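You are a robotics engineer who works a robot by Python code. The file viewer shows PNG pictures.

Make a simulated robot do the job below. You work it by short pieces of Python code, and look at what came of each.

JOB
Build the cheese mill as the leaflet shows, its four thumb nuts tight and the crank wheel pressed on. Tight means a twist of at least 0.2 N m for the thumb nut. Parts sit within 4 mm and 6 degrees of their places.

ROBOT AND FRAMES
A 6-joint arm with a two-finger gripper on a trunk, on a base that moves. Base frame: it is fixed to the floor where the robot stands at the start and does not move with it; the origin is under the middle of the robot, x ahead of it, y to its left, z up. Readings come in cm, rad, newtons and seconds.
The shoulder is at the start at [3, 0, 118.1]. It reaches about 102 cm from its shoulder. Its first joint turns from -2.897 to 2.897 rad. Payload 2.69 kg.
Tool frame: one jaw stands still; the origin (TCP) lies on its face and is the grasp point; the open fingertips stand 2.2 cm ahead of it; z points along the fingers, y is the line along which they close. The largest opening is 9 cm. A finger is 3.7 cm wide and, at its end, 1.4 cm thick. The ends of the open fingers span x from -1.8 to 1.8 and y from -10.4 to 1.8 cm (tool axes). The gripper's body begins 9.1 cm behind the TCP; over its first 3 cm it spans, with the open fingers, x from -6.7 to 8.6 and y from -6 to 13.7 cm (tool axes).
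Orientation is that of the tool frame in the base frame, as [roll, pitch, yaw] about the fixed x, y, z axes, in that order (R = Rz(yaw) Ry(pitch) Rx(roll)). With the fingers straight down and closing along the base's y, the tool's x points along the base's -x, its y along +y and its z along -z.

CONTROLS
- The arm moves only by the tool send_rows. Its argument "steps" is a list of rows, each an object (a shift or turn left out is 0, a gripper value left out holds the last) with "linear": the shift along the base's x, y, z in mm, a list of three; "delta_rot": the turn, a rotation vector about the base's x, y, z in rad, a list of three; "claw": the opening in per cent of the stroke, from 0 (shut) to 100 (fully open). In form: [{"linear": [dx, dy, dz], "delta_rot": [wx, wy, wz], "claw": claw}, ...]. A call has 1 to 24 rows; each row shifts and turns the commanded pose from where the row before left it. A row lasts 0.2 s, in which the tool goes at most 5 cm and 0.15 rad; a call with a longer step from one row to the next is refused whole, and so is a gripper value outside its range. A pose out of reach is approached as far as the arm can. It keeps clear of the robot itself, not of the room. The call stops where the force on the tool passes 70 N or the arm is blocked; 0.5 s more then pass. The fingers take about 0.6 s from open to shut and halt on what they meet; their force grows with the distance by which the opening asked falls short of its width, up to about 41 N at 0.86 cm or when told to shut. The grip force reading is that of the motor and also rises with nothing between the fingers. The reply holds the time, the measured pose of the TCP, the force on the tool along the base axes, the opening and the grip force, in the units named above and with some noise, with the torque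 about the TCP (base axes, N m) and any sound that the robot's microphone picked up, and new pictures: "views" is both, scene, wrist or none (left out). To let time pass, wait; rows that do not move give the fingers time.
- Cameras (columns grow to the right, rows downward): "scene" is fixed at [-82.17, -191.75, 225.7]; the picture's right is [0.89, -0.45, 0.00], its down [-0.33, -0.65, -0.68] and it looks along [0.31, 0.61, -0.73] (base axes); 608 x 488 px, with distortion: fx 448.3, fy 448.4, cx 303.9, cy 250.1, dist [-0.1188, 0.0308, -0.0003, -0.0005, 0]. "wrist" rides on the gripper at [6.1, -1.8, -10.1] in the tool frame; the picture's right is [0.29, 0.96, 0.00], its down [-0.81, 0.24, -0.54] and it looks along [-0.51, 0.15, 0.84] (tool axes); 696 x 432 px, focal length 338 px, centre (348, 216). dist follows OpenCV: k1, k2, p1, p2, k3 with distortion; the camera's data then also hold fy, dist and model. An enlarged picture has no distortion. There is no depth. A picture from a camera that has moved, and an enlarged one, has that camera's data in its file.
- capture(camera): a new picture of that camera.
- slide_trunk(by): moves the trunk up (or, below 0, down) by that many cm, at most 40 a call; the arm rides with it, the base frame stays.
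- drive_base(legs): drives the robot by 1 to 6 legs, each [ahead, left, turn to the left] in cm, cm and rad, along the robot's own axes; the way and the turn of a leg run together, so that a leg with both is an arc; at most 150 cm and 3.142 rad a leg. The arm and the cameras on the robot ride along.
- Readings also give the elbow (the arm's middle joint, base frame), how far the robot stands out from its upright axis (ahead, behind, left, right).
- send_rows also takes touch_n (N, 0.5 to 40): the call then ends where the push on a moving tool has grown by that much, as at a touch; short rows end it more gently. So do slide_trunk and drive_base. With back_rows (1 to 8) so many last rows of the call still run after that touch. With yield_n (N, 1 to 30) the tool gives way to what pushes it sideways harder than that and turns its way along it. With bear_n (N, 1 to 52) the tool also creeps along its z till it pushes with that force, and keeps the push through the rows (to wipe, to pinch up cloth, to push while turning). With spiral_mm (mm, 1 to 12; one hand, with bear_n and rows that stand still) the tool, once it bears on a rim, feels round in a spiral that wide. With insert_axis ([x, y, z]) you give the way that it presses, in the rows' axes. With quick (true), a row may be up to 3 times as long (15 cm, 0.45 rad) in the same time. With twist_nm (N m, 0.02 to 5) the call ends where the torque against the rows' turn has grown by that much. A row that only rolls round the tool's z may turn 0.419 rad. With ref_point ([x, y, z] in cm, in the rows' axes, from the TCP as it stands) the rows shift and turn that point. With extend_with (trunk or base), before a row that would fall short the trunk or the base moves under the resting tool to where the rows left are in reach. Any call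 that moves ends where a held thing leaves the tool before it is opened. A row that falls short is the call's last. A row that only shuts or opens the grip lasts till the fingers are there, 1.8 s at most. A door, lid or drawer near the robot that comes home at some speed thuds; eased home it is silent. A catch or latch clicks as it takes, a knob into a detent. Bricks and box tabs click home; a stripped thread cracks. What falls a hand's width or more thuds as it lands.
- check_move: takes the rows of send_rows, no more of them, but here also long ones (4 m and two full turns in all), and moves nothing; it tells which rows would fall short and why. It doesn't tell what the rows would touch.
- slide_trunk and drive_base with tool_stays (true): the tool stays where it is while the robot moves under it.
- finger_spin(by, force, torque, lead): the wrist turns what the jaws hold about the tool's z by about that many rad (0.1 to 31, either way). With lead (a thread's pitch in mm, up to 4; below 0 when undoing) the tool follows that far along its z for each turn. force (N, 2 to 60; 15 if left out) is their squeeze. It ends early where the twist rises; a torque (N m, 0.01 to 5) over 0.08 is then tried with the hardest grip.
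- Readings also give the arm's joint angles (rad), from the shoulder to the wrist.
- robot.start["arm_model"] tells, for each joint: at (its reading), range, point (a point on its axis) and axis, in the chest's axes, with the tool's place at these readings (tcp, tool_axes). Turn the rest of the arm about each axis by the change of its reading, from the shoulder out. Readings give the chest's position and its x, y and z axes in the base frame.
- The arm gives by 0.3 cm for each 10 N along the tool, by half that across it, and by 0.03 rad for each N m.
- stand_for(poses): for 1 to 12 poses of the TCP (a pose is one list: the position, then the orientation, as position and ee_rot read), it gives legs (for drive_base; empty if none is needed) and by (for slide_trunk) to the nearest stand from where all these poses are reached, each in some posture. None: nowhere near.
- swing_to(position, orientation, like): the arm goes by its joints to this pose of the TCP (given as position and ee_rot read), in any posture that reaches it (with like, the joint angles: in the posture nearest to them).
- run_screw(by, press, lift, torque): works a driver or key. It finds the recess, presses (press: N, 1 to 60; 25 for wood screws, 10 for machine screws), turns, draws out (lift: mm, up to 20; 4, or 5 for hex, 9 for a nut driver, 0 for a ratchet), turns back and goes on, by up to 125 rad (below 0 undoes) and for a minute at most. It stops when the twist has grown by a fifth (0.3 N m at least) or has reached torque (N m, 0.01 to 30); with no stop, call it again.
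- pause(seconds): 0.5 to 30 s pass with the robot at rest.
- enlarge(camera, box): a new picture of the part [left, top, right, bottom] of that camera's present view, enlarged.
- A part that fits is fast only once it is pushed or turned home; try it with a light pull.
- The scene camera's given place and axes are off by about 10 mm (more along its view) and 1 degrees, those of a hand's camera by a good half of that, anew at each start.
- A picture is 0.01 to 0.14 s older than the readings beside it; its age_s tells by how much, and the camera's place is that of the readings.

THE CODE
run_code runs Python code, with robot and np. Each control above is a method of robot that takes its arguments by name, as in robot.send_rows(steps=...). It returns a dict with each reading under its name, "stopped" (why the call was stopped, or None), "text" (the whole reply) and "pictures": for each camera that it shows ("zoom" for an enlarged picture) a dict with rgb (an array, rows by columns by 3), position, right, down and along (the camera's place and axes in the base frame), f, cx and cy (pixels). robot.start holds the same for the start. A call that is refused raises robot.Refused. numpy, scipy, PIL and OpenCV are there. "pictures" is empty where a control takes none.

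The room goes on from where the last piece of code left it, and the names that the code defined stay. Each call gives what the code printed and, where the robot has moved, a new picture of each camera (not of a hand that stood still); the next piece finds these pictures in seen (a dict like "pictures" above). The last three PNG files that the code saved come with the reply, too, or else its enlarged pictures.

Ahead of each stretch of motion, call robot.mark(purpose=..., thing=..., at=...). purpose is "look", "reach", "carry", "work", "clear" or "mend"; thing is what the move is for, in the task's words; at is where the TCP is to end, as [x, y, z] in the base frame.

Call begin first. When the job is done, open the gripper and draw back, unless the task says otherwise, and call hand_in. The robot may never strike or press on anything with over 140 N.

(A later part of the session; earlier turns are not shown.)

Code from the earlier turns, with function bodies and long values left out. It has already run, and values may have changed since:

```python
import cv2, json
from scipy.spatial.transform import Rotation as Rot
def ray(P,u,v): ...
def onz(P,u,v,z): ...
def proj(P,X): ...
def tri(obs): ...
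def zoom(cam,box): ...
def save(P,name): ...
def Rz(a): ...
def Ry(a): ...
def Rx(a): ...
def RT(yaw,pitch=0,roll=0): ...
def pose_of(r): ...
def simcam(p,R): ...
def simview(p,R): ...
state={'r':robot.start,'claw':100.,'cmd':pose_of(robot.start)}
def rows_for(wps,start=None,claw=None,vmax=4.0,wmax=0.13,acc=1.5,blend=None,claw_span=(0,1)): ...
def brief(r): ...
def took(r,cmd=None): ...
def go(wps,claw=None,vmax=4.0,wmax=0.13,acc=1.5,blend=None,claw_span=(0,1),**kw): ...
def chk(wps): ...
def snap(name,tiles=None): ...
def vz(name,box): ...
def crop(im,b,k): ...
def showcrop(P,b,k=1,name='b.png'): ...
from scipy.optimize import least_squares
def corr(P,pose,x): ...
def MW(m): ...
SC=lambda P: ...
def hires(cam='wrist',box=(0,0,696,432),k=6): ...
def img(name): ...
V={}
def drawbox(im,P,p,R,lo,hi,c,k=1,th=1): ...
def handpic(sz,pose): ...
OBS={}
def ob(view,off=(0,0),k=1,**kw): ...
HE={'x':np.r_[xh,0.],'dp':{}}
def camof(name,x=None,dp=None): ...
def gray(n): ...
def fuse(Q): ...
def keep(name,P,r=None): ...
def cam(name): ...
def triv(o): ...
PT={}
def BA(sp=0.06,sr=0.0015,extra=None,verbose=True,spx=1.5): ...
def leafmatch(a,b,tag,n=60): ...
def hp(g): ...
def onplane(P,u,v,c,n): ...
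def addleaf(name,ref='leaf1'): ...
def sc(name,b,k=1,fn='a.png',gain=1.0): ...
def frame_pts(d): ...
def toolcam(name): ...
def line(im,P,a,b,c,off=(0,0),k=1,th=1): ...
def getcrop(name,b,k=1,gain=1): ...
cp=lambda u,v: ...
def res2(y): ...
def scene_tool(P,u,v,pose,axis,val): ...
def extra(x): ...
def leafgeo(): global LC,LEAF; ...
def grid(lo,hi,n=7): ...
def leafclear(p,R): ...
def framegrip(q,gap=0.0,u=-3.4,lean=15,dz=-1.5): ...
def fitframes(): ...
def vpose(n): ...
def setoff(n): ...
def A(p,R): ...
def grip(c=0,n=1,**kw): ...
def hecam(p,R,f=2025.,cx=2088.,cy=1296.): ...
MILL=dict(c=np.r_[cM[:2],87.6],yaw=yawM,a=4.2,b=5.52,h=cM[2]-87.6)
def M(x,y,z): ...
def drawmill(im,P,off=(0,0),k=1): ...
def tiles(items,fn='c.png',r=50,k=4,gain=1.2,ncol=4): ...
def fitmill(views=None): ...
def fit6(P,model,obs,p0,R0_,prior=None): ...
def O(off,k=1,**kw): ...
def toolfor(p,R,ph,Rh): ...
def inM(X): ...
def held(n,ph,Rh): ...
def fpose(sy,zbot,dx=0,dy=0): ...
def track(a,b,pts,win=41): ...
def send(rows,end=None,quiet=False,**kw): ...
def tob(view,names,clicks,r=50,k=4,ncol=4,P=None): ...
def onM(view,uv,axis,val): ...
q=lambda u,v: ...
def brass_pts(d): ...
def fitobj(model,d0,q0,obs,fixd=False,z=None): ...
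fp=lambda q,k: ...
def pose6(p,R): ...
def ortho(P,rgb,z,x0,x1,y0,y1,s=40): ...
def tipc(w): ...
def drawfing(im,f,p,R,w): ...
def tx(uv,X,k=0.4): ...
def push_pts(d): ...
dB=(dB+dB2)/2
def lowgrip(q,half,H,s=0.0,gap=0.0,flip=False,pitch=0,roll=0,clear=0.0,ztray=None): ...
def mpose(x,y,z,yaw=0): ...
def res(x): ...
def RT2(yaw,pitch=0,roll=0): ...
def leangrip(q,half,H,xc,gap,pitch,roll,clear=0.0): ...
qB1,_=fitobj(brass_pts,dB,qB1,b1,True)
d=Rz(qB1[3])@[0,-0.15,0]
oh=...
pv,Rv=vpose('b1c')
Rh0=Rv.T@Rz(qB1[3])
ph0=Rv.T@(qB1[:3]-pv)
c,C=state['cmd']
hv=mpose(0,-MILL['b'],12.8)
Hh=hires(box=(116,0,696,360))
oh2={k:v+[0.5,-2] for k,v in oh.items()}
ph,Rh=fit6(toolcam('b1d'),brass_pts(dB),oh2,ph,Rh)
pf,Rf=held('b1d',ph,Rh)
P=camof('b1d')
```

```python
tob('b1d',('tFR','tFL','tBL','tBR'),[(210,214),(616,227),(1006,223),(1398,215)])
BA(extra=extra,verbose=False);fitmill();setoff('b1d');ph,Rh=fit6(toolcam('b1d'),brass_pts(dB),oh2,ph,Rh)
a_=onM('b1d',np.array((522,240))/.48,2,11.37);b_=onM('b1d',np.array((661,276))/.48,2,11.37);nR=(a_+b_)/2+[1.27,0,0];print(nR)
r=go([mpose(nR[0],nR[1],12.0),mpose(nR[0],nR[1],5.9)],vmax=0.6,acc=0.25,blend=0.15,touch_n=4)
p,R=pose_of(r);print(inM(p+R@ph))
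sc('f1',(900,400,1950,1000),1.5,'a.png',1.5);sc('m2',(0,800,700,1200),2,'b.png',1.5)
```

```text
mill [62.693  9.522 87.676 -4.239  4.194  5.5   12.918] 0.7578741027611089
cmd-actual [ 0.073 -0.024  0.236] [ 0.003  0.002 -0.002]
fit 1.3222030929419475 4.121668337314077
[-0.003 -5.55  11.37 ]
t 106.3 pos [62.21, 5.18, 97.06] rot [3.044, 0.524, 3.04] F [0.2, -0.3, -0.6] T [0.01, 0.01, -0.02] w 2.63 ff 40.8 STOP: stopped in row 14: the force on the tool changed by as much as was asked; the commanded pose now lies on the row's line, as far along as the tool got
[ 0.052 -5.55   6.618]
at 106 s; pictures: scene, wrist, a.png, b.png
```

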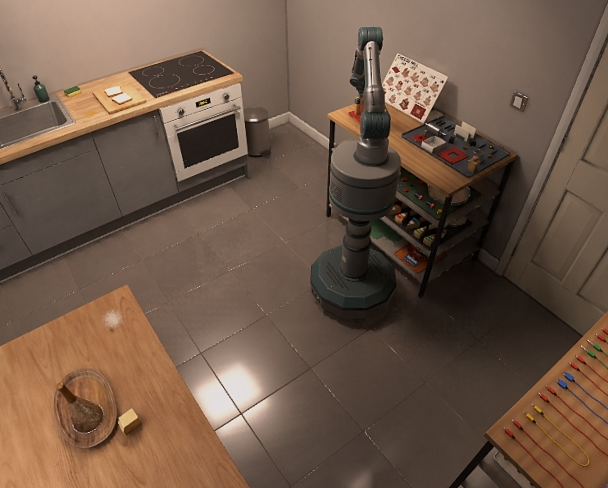

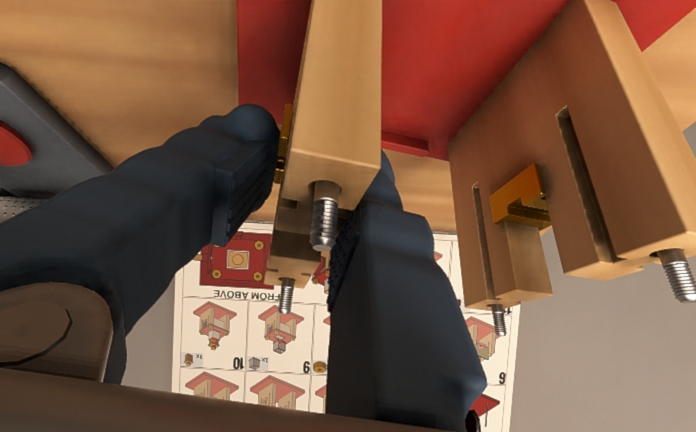

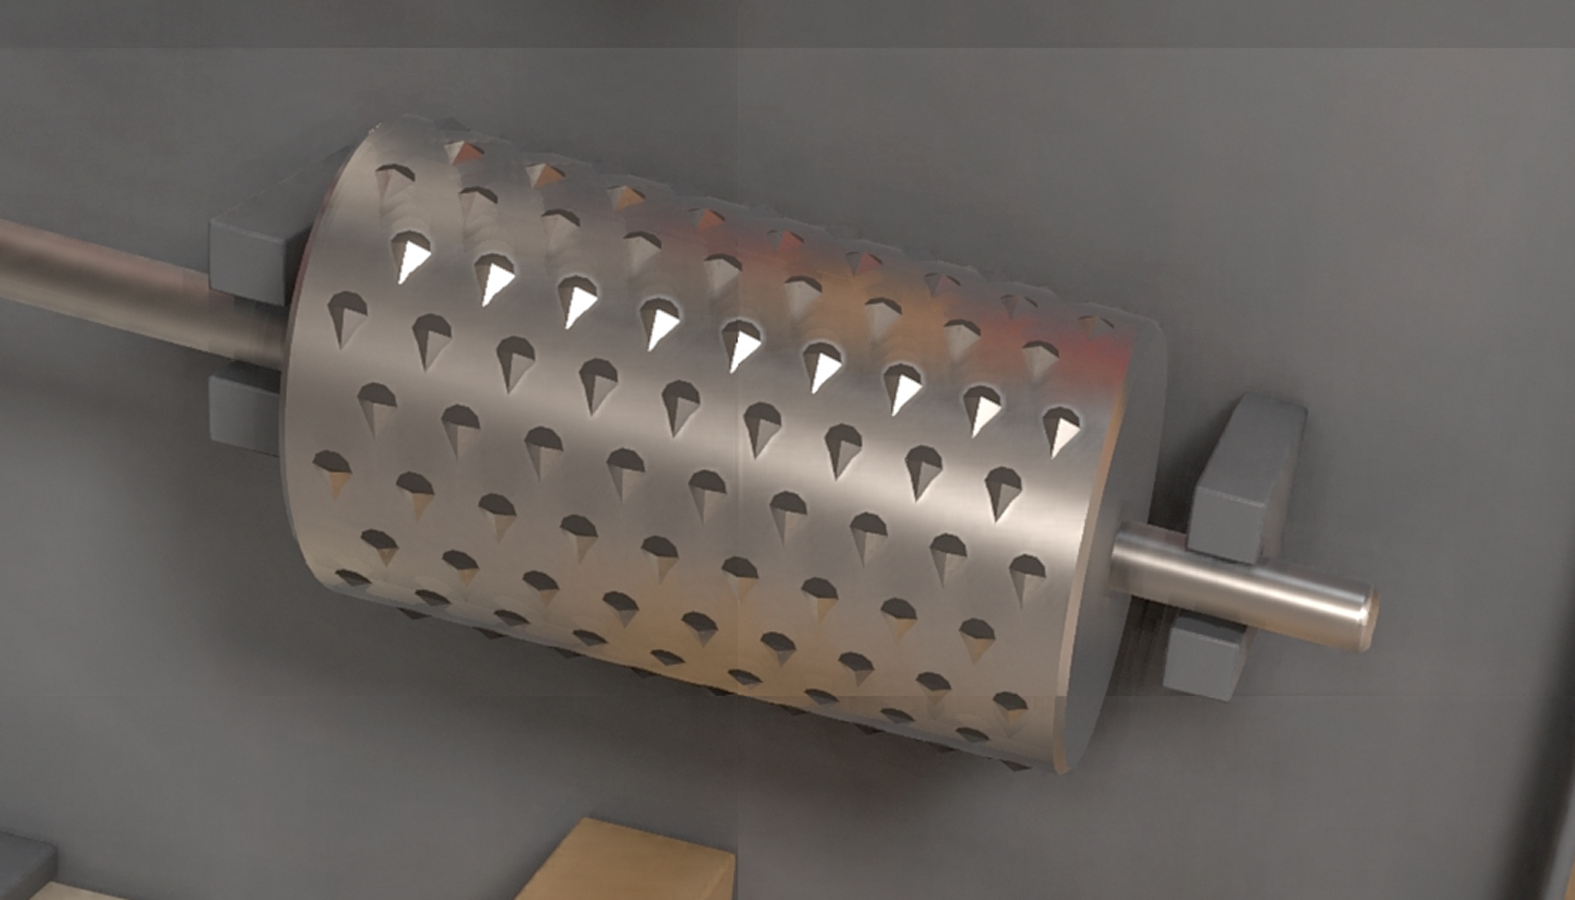

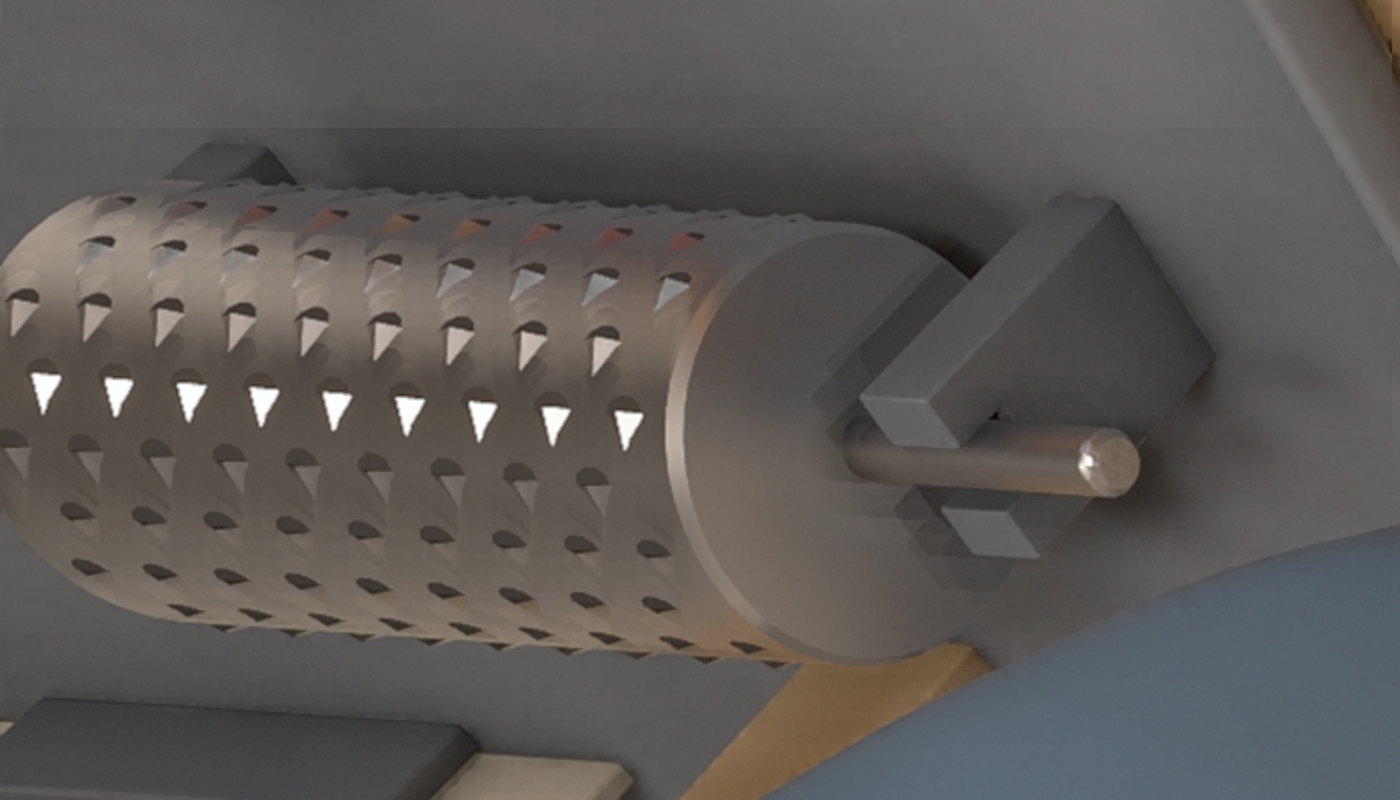

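```python
ob('f1',(900,400),1.5,shS=(1372,619),shR=(1122,558),dt1=(1053,459),dt2=(400,285));ob('m2',(0,800),2,shS=(1112,463),shR=(872,450))
ob('f1',(200,0),shL=(633,558));ob('tray1',(1900,0),shL=(231,803),shR2=(413,885));ob('m7',(0,300),shL=(410,812))
BA(extra=extra,verbose=False);fitmill()
for n in ('shS','shR','shL'): print(n,PT[n],triv(OBS[n])[1])
ax=PT['shS']-PT['shL'];Ld=np.linalg.norm(ax);ax/=Ld;print(Ld,ax,np.degrees(np.arctan2(-ax[0],ax[1])))
def lined(view,uv,p,a):
    o,d=ray(camof(view),*uv);n=np.cross(d,a);n/=np.linalg.norm(n);t=np.linalg.lstsq(np.c_[a,-d],o-p,rcond=None)[0];return (o-p)@n,t[0]
for v,uv in [('f1',np.array((1075,299))/1.5+(900,400)),('f1',np.array((600,166))/1.5+(900,400)),('f1',np.array((1035,767))/1.5+(900,400)),('f1',np.array((380,600))/1.5+(900,400)),('m2',np.array((820,222))/2+(0,800)),('m2',np.array((810,663))/2+(0,800)),('tray1',OBS['shR2']['tray1']),('f1',np.array((1290,568))/1.5+(900,400)),('f1',np.array((1290,637))/1.5+(900,400))]:
    print(v,lined(v,uv,PT['shS'],ax))
def oncyl(view,uv,p,a,r):
    o,d=ray(camof(view),*uv);oo=o-p-((o-p)@a)*a;dd=d-(d@a)*a;A_,B_,C_=dd@dd,2*oo@dd,oo@oo-r*r;t=(-B_-np.sqrt(B_*B_-4*A_*C_))/(2*A_);return (o+t*d-p)@a
for uv in [(282,430),(1083,560)]: print(oncyl('f1',np.array(uv)/1.5+(900,400),PT['shS'],ax,2.38))
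print(oncyl('tray1',(1900+455,900),PT['shS'],ax,2.38))
save(np.zeros((8,8,3),np.uint8),'a.png')
```

```text
mill [62.693  9.523 87.677 -4.235  4.194  5.5   12.916] 0.7546959442999824
shS [ 87.573 -15.592  89.697] [0.034 0.036 0.014]
shR [ 88.113 -18.401  89.689] [0.01 0.01]
shL [ 90.233 -31.122  89.789] [0.03  0.054 0.074]
15.756852490866297 [-0.169  0.986 -0.006] 9.719820352309988
f1 (np.float64(-2.5147156559057398), np.float64(-3.8709359518798623))
f1 (np.float64(-2.555630451470464), np.float64(-8.939871673487449))
f1 (np.float64(2.536572165176127), np.float64(-3.309814101904985))
f1 (np.float64(2.4803321391031354), np.float64(-10.448689704467633))
m2 (np.float64(-2.5584554825692414), np.float64(-3.270801061649342))
m2 (np.float64(2.5147057481769175), np.float64(-3.463401289331194))
tray1 (np.float64(-0.10844669226971082), np.float64(-11.108990036797145))
f1 (np.float64(-0.3057011379608573), np.float64(-1.0280839784848084))
f1 (np.float64(0.43434276907661534), np.float64(-0.867433005544927))
-10.974322573126848
-2.9867035463180978
-10.926713747125834
at 106 s; pictures: a.png
```

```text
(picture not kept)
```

```python
yawD=np.degrees(np.arctan2(-ax[0],ax[1]));cD=PT['shS']-ax*6.95;RD=2.5
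def drumgrip(gap): return cD+Rz(yawD)@[-RD-gap,0,-0.7],RT(yawD+90)
pg,Rg=drumgrip(0.4);print(pg)
robot.mark(purpose='clear',thing='brass bearing',at=list(state['cmd'][0]+[0,0,9]))
r=grip(38);c,C=state['cmd']
r=go([(c+C[:,1]*0.25+[0,0,0.8],C),(c+C[:,1]*0.25+[0,0,9],C)],vmax=3,acc=1.2,blend=0.6)
Hh=hires(box=(116,0,696,216));keep('m9',Hh)
robot.mark(purpose='reach',thing='drum',at=list(pg))
state['off']=(np.array([0.1,0.0,0.3]),np.eye(3))
wps=[A(pg+[-3,2,14],RT(yawD+80,3)),A(pg+[0,0,8],Rg)];chk(wps)
r=go(wps,claw=66,blend=4,wmax=0.145)
Hh=hires();keep('d1',Hh);print(V['d1']['pose'][0]-pg)
sc('d1',(0,0,4176,2592),0.4,'a.png',1.3);sc('m9',(600,0,3000,1000),0.6,'b.png',1.3)
```

```text
[ 85.888 -22.932  89.038]
t 107.0 pos [62.17, 5.14, 97.04] rot [3.044, 0.521, 3.031] F [0.7, 1.0, 0.5] T [-0.03, 0.02, -0.03] w 3.39 ff 0.1 STOP: None
t 108.5 pos [62.35, 5.36, 105.9] rot [3.044, 0.521, 3.033] F [-0.5, -1.1, 0.5] T [-0.01, -0.02, -0.01] w 3.42 ff 0.1 STOP: None
every row is in reach
t 112.8 pos [85.95, -23.07, 97.01] rot [-3.137, 0.002, -1.402] F [0.1, 0.5, -0.5] T [0.0, -0.03, 0.03] w 5.93 ff 0.0 STOP: None
[ 0.038 -0.072  7.924]
at 113 s; pictures: scene, wrist, a.png, b.png
```

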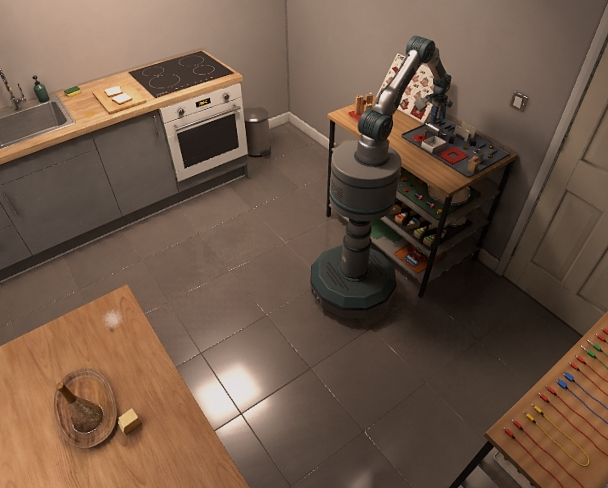

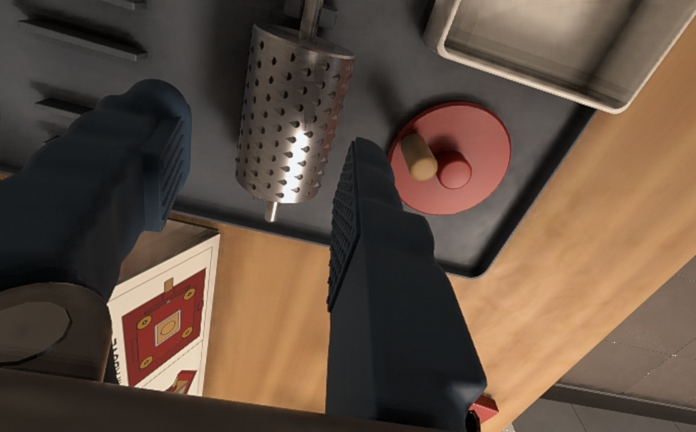

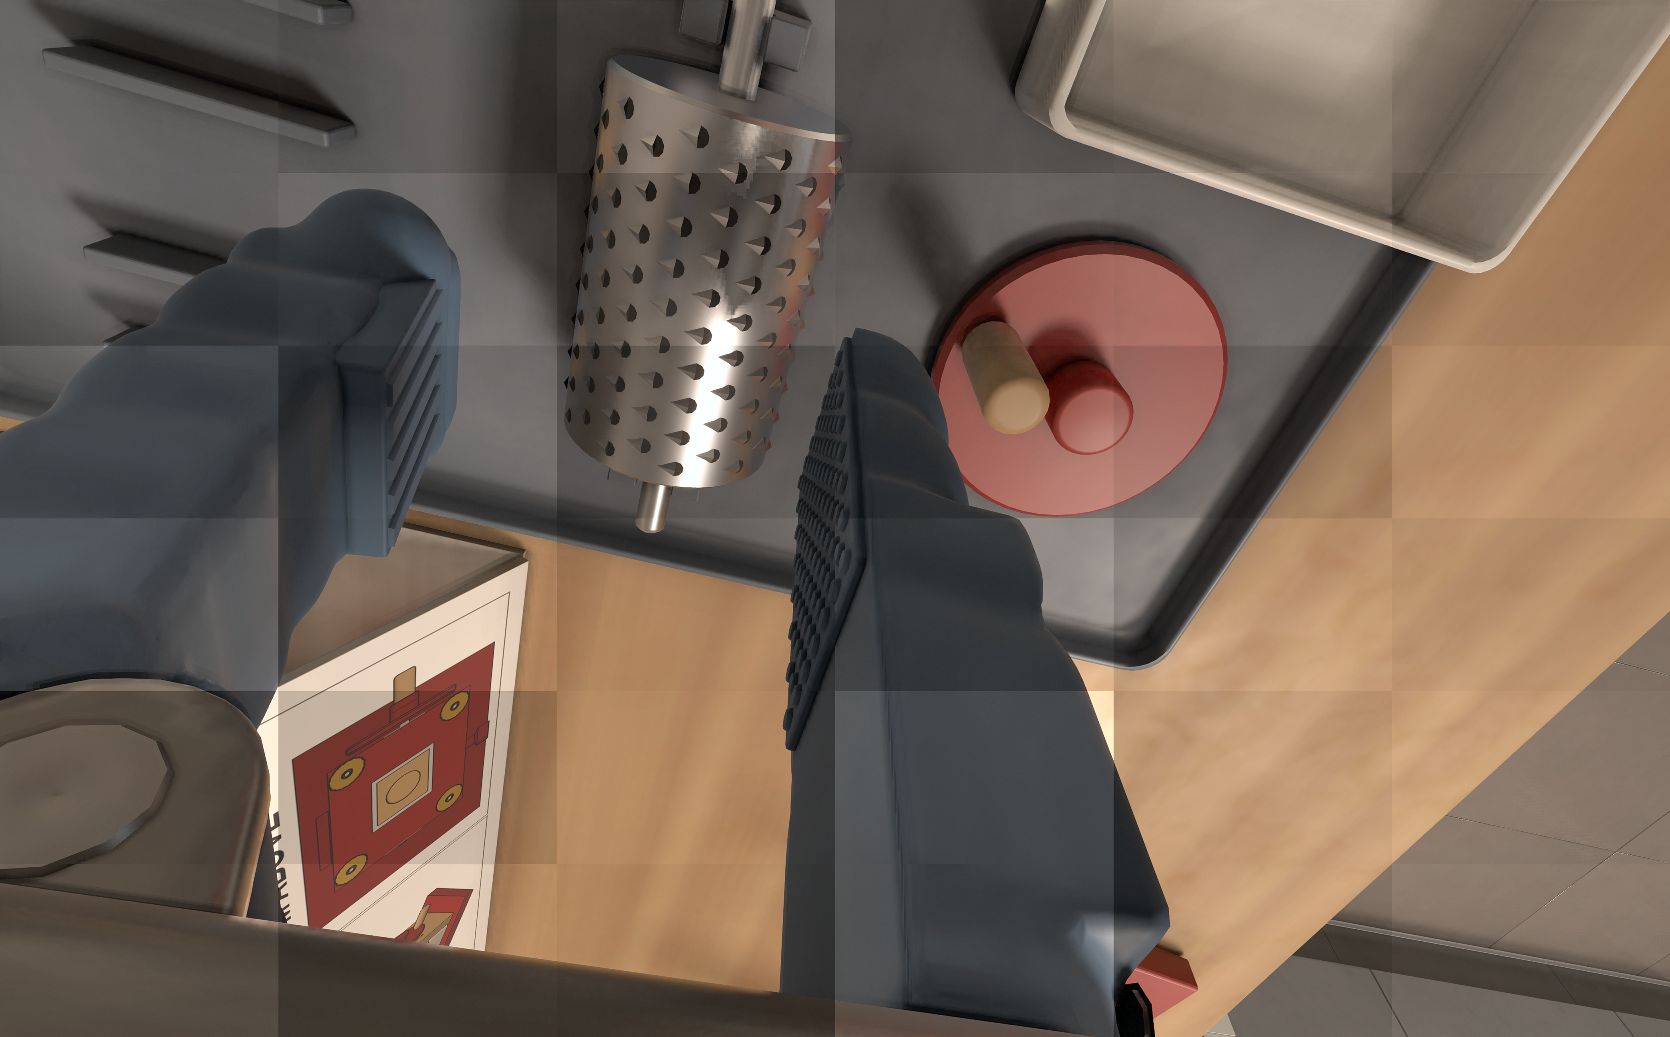

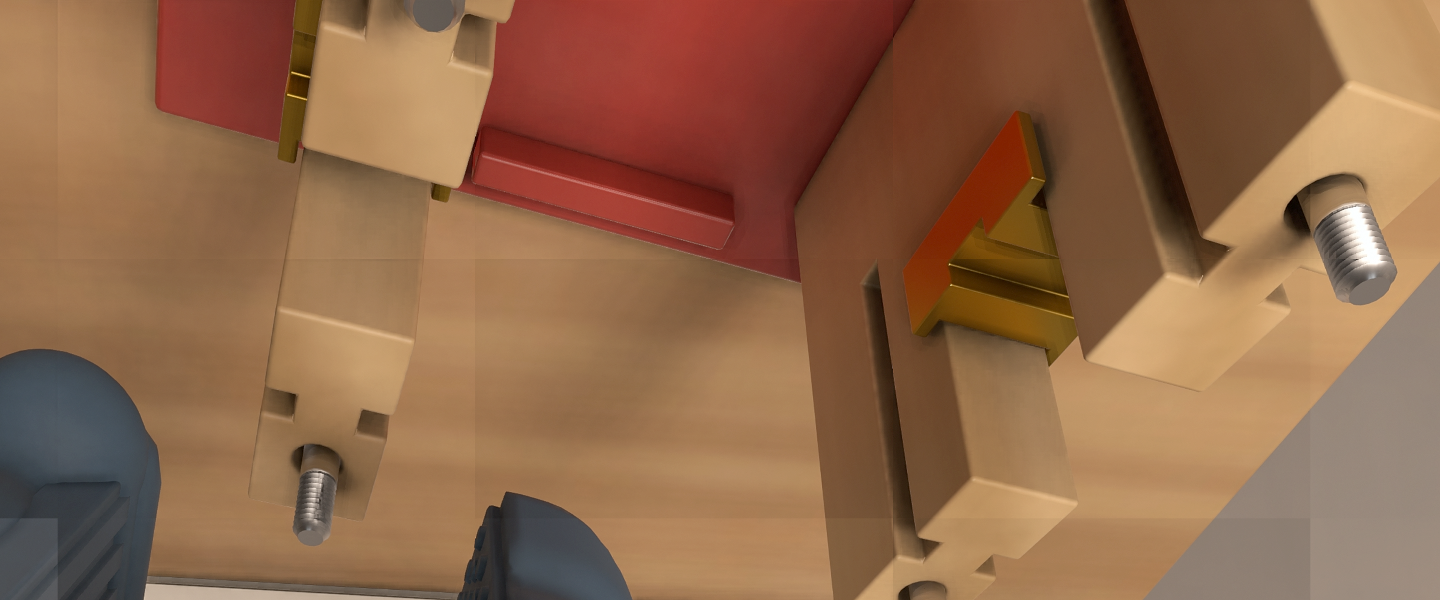

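```python
addleaf('d1')
ob('d1',k=0.4,han=(1017,403),shR2=(738,95));ob('m9',(600,0),0.6,tBR=(311,535),tFL=(1368,284),cBR=(155,108),sL2=(724,249),sR2=(472,182))
BA(extra=extra,verbose=False);fitmill();print(HE['dp']['d1'],HE['dp']['m9'],PT['shR2'],PT['han'])
ax=PT['shS']-PT['shL'];ax/=np.linalg.norm(ax);print((PT['shR2']-PT['shS'])@ax,(PT['shR']-PT['shS'])@ax)
def circ(im,P,c,a,r,col,off=(0,0),k=1):
    e1=np.cross(a,[0.3,0.2,1.]);e1/=np.linalg.norm(e1);e2=np.cross(a,e1);t=np.linspace(0,2*np.pi,90)
    uv=(proj(P,c+r*(np.outer(np.cos(t),e1)+np.outer(np.sin(t),e2)))-off+.5)*k-.5
    for q_ in uv: cv2.circle(im,(int(round(q_[0])),int(round(q_[1]))),1,col,-1)
out=[]
for vn,b,k in (('d1',(1350,0,2200,1400),0.9),('f1',(1000,400,1900,1000),1.2)):
    im=getcrop(vn,b,k,1.4)
    for t in (-2.86,-11.05): circ(im,camof(vn),PT['shS']+ax*t,ax,2.38,(0,255,0),b[:2],k)
    for t in (-2.98,-10.93): circ(im,camof(vn),PT['shS']+ax*t,ax,2.5,(255,0,0),b[:2],k)
    save(im,'a.png' if vn=='d1' else 'b.png')
q=lambda u,v:(600+u/.6,v/.6)
for n,uv in dict(Lf=(1032,180),Lb=(913,333),Rob=(277,160),Rob2=(294,163),Rib=(446,202),Rch=(287,94)).items(): print(n,onM('m9',q(*uv),2,7.95))
for n,uv in dict(Lf=(1152,250),Lb=(1042,365)).items(): print(n,onM('b1d',np.array(uv)/.48,2,7.95))
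```

```text
leaf pts 5
mill [62.712  9.514 87.718 -4.226  4.195  5.5   12.918] 0.832843727335064
[-0.004  0.031  0.07   0.    -0.001  0.001] [-0.094  0.021  0.083  0.     0.001 -0.001] [ 89.415 -26.473  89.627] [ 81.144 -23.579  91.122]
-11.01771374362978 -2.8616933143510694
Lf [-1.322  4.147  7.95 ]
Lb [1.784 4.113 7.95 ]
Rob [ 1.688 -6.916  7.95 ]
Rob2 [ 1.663 -6.658  7.95 ]
Rib [ 1.642 -4.252  7.95 ]
Rch [ 0.577 -6.898  7.95 ]
Lf [-1.329  4.183  7.95 ]
Lb [1.794 4.107 7.95 ]
at 113 s; pictures: a.png, b.png
```

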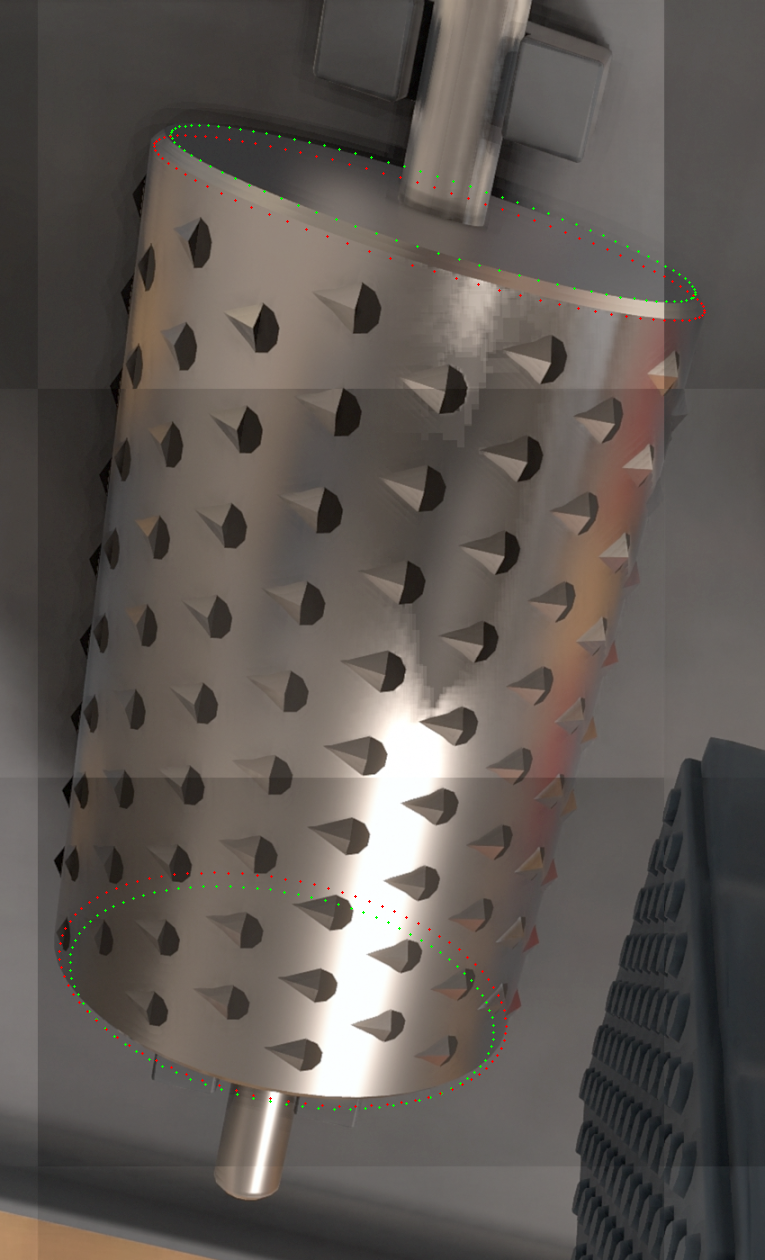

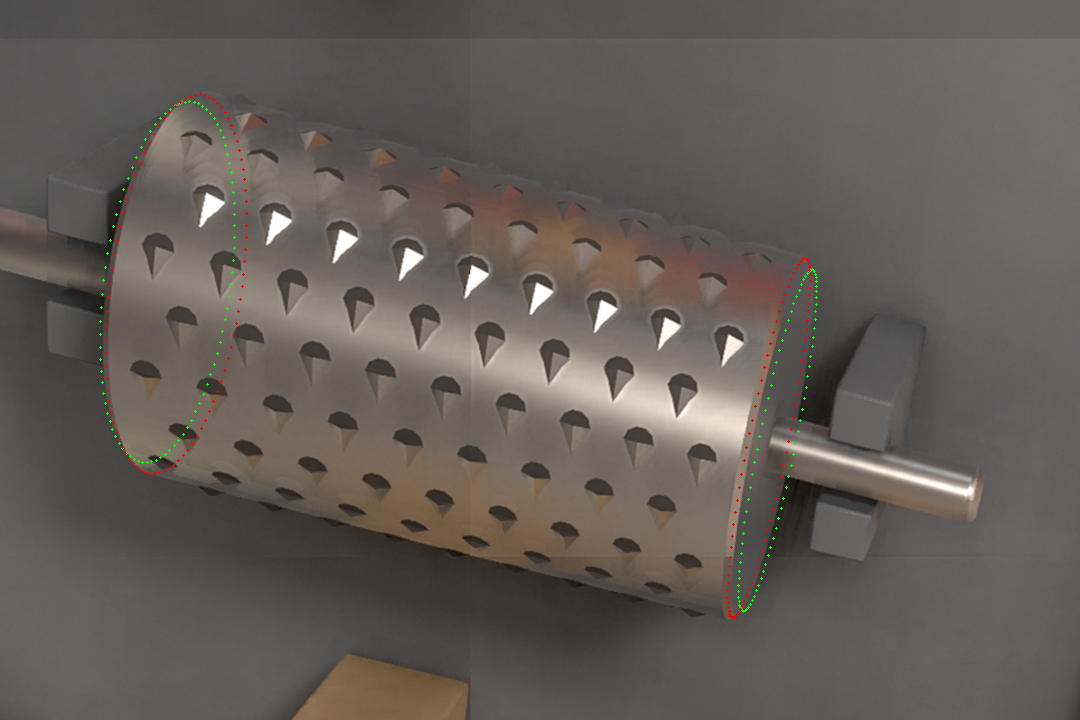

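```python
yawD=np.degrees(np.arctan2(-ax[0],ax[1]));cD=PT['shS']-ax*6.97;RD=2.52;setoff('d1')
pg1,Rg=drumgrip(0.4);pg0,_=drumgrip(0.05)
r=go([A(pg1+[0,0,1.0],Rg),A(pg0,Rg)],vmax=2,acc=0.8,blend=0.8)
r=grip(0);print(r['text'])
Hh=hires(box=(116,0,464,360));keep('d2',Hh)
sc('d2',(0,0,2088,2160),0.6,'a.png',1.4)
```

```text
cmd-actual [0.066 0.041 0.306] [-0.004  0.004 -0.001]
t 114.5 pos [86.19, -22.89, 89.02] rot [3.138, 0.003, -1.401] F [-1.1, 0.0, 0.7] T [-0.01, -0.02, 0.02] w 5.93 ff 0.0 STOP: None
t 115.5 pos [86.33, -22.93, 89.08] rot [3.138, 0.001, -1.401] F [2.5, 0.9, 1.4] T [0.26, 0.01, 0.15] w 5.11 ff 40.1 STOP: None
time: 115.5
position: [86.33, -22.93, 89.08]
ee_rot: [3.138, 0.001, -1.401]
force: [2.5, 0.9, 1.4]
mean force: [0.75, 0.16, 0.82]
ft_torque: [0.26, 0.01, 0.15]
grip_width: 5.11
finger_force: 40.1
joint angles: [-0.339, 0.887, 0.0, 1.609, 0.002, 0.644, -1.398]
elbow: [61.94, -31.83, 140.41]
joints allow a turn about the tool's z of: [4.363, -1.571]
trunk travel left (down, up): [-25.0, 29.0]
robot x, y, heading: [26.58, -42.99, 0.003]
stands out: [66.7, 27.0, 27.0, 27.0]
chest position: [27.23, -42.98, 118.04]
chest axes: [[1.0, 0.0034, -0.0038], [-0.0034, 1.0, -0.0012], [0.0038, 0.0012, 1.0]]
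at 116 s; pictures: scene, wrist, a.png
```

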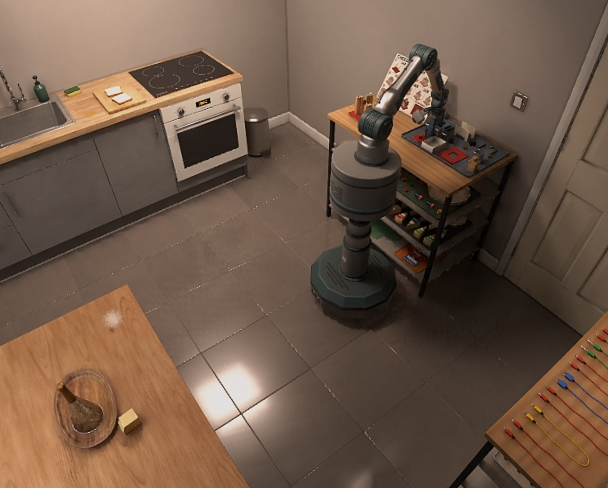

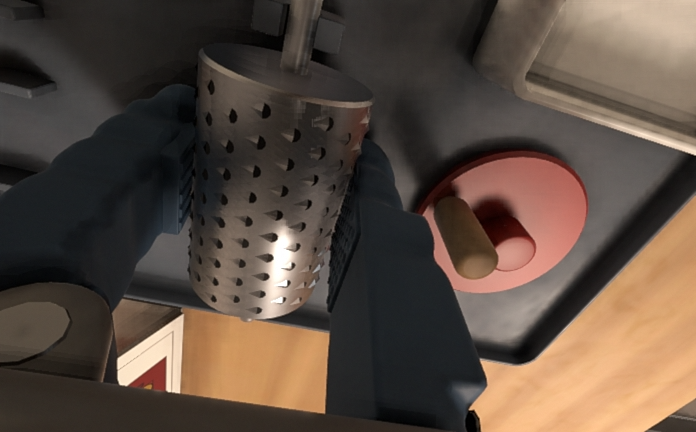

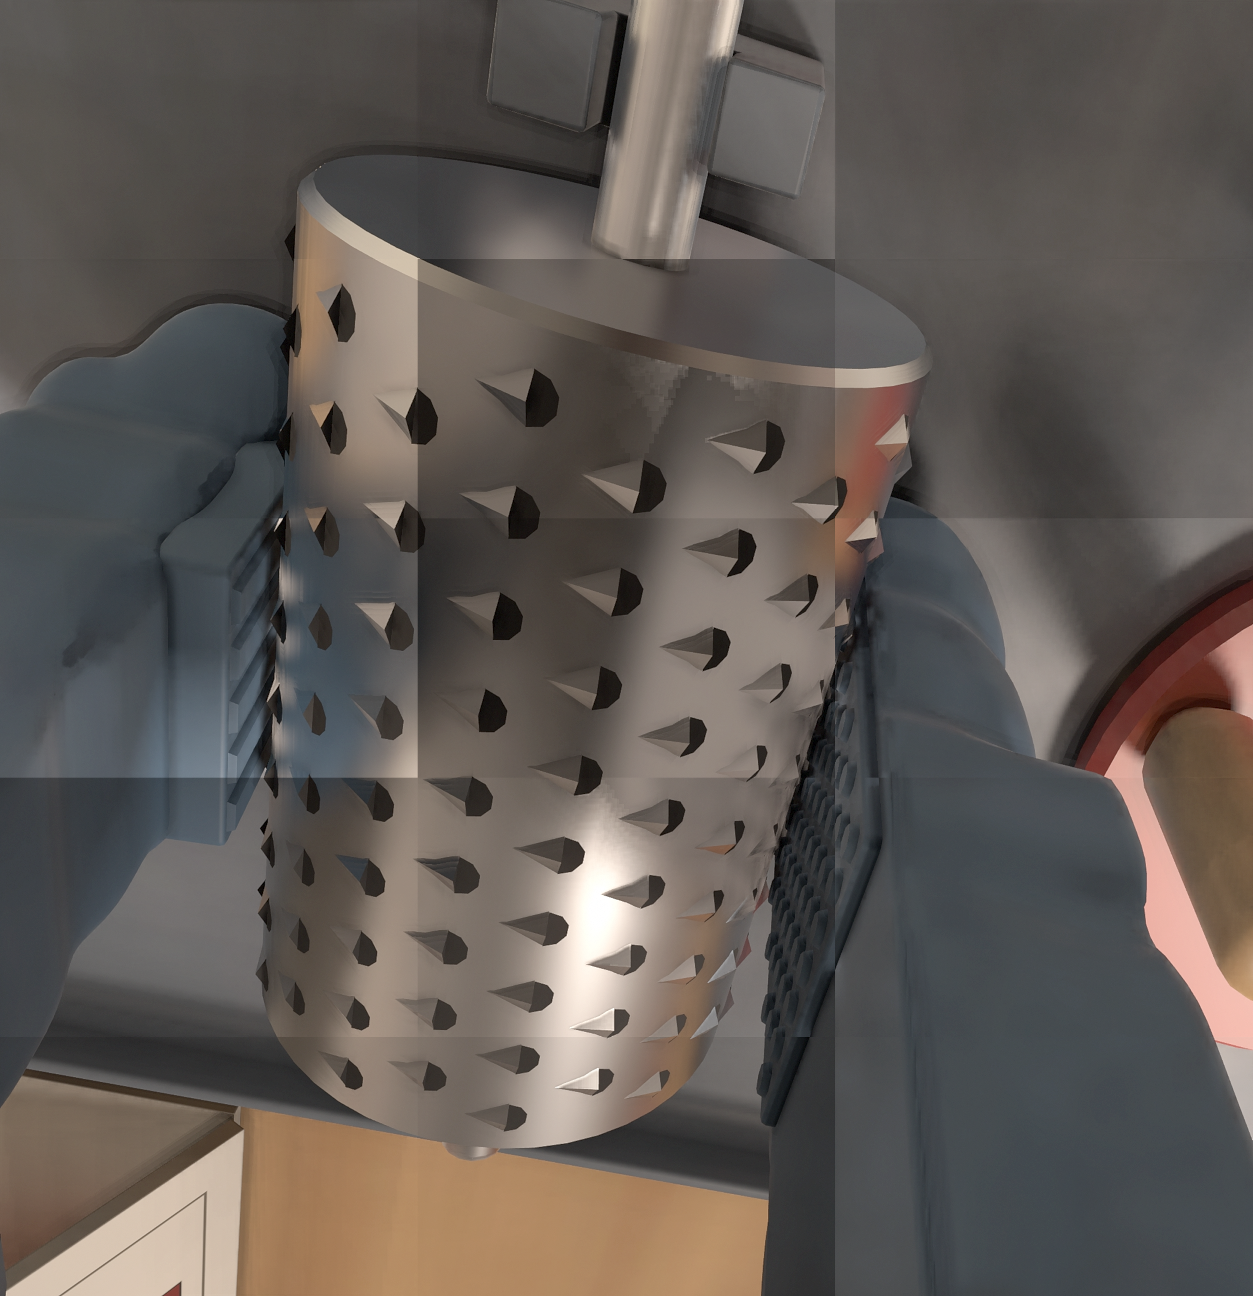

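```python
Rh=Rg.T@Rz(yawD);ph=Rg.T@(cD-pg0)+[0,0.03,0];print(ph)
c,C=state['cmd'];state['off']=(np.array([0.1,0.0,0.22]),np.eye(3))
robot.mark(purpose='carry',thing='drum',at=list(mpose(0.08,-0.06,7.9)[0]))
hv=mpose(0.08,-0.06,14.6)
r=go([(c+[0,0,5],C),(c+[-5,3,15],C),(hv[0]+[0,-2,4.5],hv[1]),hv],acc=1.0,blend=3)
Hh=hires();keep('d3',Hh)
sc('d3',(600,0,3200,2200),0.65,'a.png',1.3)
```

```text
[-0.   -2.54 -0.7 ]
t 119.6 pos [60.25, 9.59, 101.58] rot [3.137, 0.001, -1.644] F [0.2, 0.1, -1.1] T [0.02, 0.05, -0.01] w 5.11 ff 40.6 STOP: None
at 120 s; pictures: scene, wrist, a.png
```

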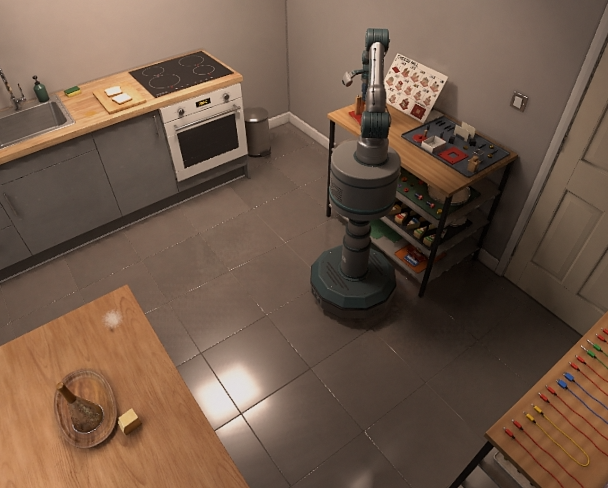

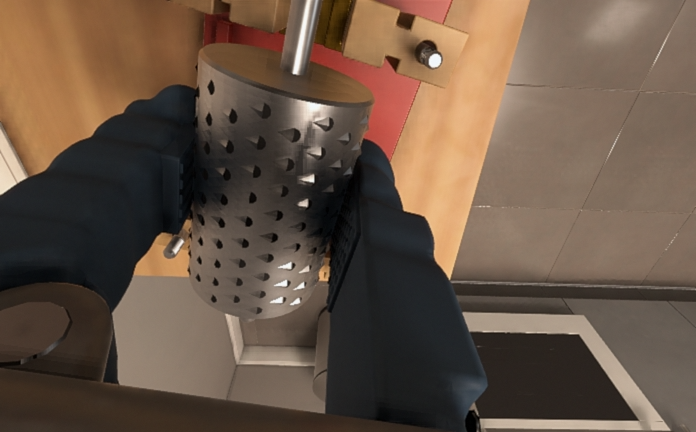

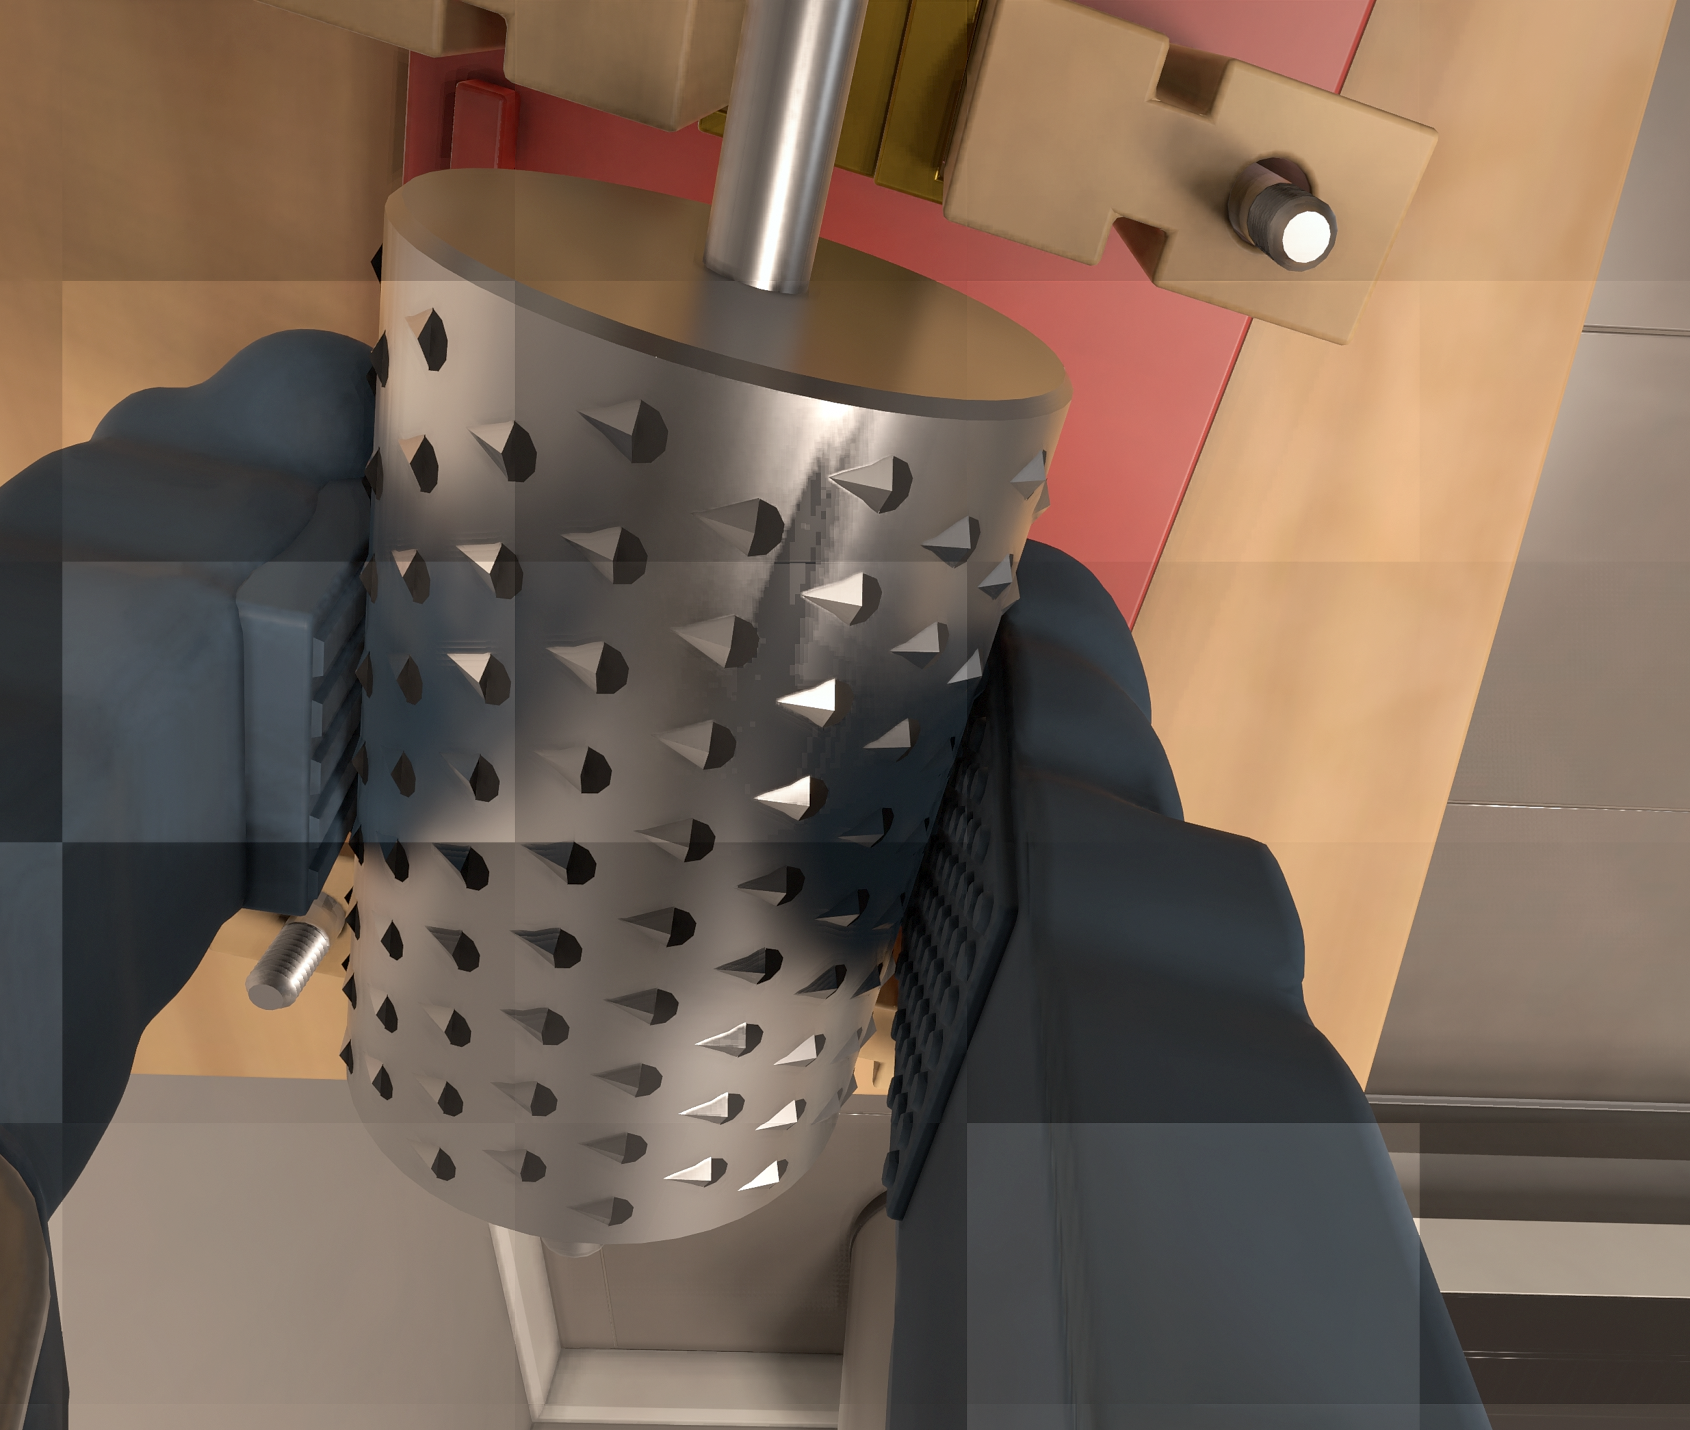

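```python
ob('d3',(600,0),0.65,tFR=(1306,236),tBL=(266,995));BA(extra=extra,verbose=False);fitmill();print(HE['dp']['d3'])
q=lambda u,v:np.array((600+u/.65,v/.65))
face=[q(*p) for p in [(420,222),(515,281),(655,338),(830,385),(990,402),(1040,335),(940,280),(830,240),(690,200),(560,175),(450,168)]]
far=[q(*p) for p in [(372,1142),(420,1190),(520,1232),(620,1244),(730,1222),(810,1170)]]
sides=[q(*p) for p in [(386,230),(368,600),(350,1080),(1068,410),(1024,550)]];sh=[q(*p) for p in [(745,10),(708,250),(866,10),(812,275)]]
T=toolcam('d3')
def drumres(x,ret=False):
    c=x[:3];a=Rot.from_rotvec([0,x[3],x[4]]).as_matrix()@np.array([-1.,0,0]);out=[]
    for pts_,t,r_ in ((face,-4.05,2.52-x[5]),(far,4.05-x[5],2.52)):
        e1=np.cross(a,[0,0,1.]);e1/=np.linalg.norm(e1);e2=np.cross(a,e1);th=np.linspace(0,2*np.pi,3000);uv=proj(T,c+a*t+r_*(np.outer(np.cos(th),e1)+np.outer(np.sin(th),e2)));cc=uv.mean(0)
        for p in pts_:
            dd=np.linalg.norm(uv-p,axis=1);i=dd.argmin();tg=uv[(i+1)%2999]-uv[i-1];tg/=np.linalg.norm(tg);out.append(tg[0]*(p-uv[i])[1]-tg[1]*(p-uv[i])[0])
    for pts_,r_ in ((sides,2.52),(sh,x[6])):
        for p in pts_:
            o,d=ray(T,*p);n=np.cross(d,a);n/=np.linalg.norm(n);out.append((abs((o-c)@n)-r_)*160)
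    return (c,a) if ret else np.r_[out,(x[1]+2.53)/0.03,(x[2]+0.7)/0.05]
s=least_squares(drumres,[0,-2.54,-0.7,0,0,0.12,0.4],diff_step=None,x_scale=[1,1,1,.1,.1,1,1]);print(s.x,s.fun)
c_,a_=drumres(s.x,True);ph=c_;ez=np.array([0,0,-1.]);ex=np.cross(a_,ez);ex/=np.linalg.norm(ex);Rh=np.c_[ex,a_,np.cross(ex,a_)]
pf,Rf=held('d3',ph,Rh);print(inM(pf),np.degrees(Rot.from_matrix(Rz(MILL['yaw']).T@Rf).as_rotvec()));setoff('d3')
for n,uv in dict(ch=(875,185),e1=(835,167),e2=(940,203),far=(700,131)).items(): print(n,onM('d3',q(*uv),2,7.98))
for n,uv in dict(a=(944,214),b=(674,131),c=(1347,345),d=(1439,129)).items(): print(n,onM('d3',q(*uv),2,11.37))
save(np.zeros((8,8,3),np.uint8),'a.png')
```

```text
mill [62.695  9.521 87.705 -4.251  4.198  5.498 12.921] 0.9172310578669505
[ 0.017 -0.048  0.045  0.    -0.     0.001]
[ 0.065 -2.469 -0.668  0.006  0.003  0.094  0.388] [ 1.768  1.707 -1.634 -2.652  0.466 -3.93  -1.769  2.272  2.891  2.176 -2.109 -4.195 -3.85   3.001  2.919  2.727 -1.946  0.273  1.554 -3.731 -0.544  1.576
  1.912 -1.752 -1.052  0.892  2.041  0.632]
[ 0.058 -0.168 14.497] [-0.226  0.19  -0.019]
cmd-actual [0.074 0.044 0.295] [-0.002 -0.003 -0.003]
ch [-0.523 -4.255  7.98 ]
e1 [-0.032 -4.309  7.98 ]
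e2 [-1.304 -4.282  7.98 ]
far [ 1.533 -4.24   7.98 ]
a [-1.272 -4.611 11.37 ]
b [ 1.292 -4.592 11.37 ]
c [-5.464 -4.58  11.37 ]
d [-5.461 -6.561 11.37 ]
at 120 s; pictures: a.png
```

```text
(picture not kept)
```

```python
ph=ph-[0.02,0,0]
r=go([mpose(0.02,-0.07,13.5),mpose(0.02,-0.07,7.4)],vmax=0.6,acc=0.3,blend=0.3,touch_n=4.5)
p,R=pose_of(r);print(inM(p+R@ph))
Hh=hires(box=(116,0,580,216));keep('d4',Hh);sc('d4',(200,0,2500,1296),0.7,'a.png',1.4)
```

```text
t 123.2 pos [60.19, 9.76, 94.99] rot [-3.133, 0.001, -1.642] F [-0.5, -0.4, -1.1] T [-0.05, 0.02, 0.01] w 5.11 ff 40.8 STOP: stopped in row 14: the force on the tool changed by as much as was asked; the commanded pose now lies on the row's line, as far along as the tool got
[-0.053  0.014  7.974]
at 123 s; pictures: scene, wrist, a.png
```

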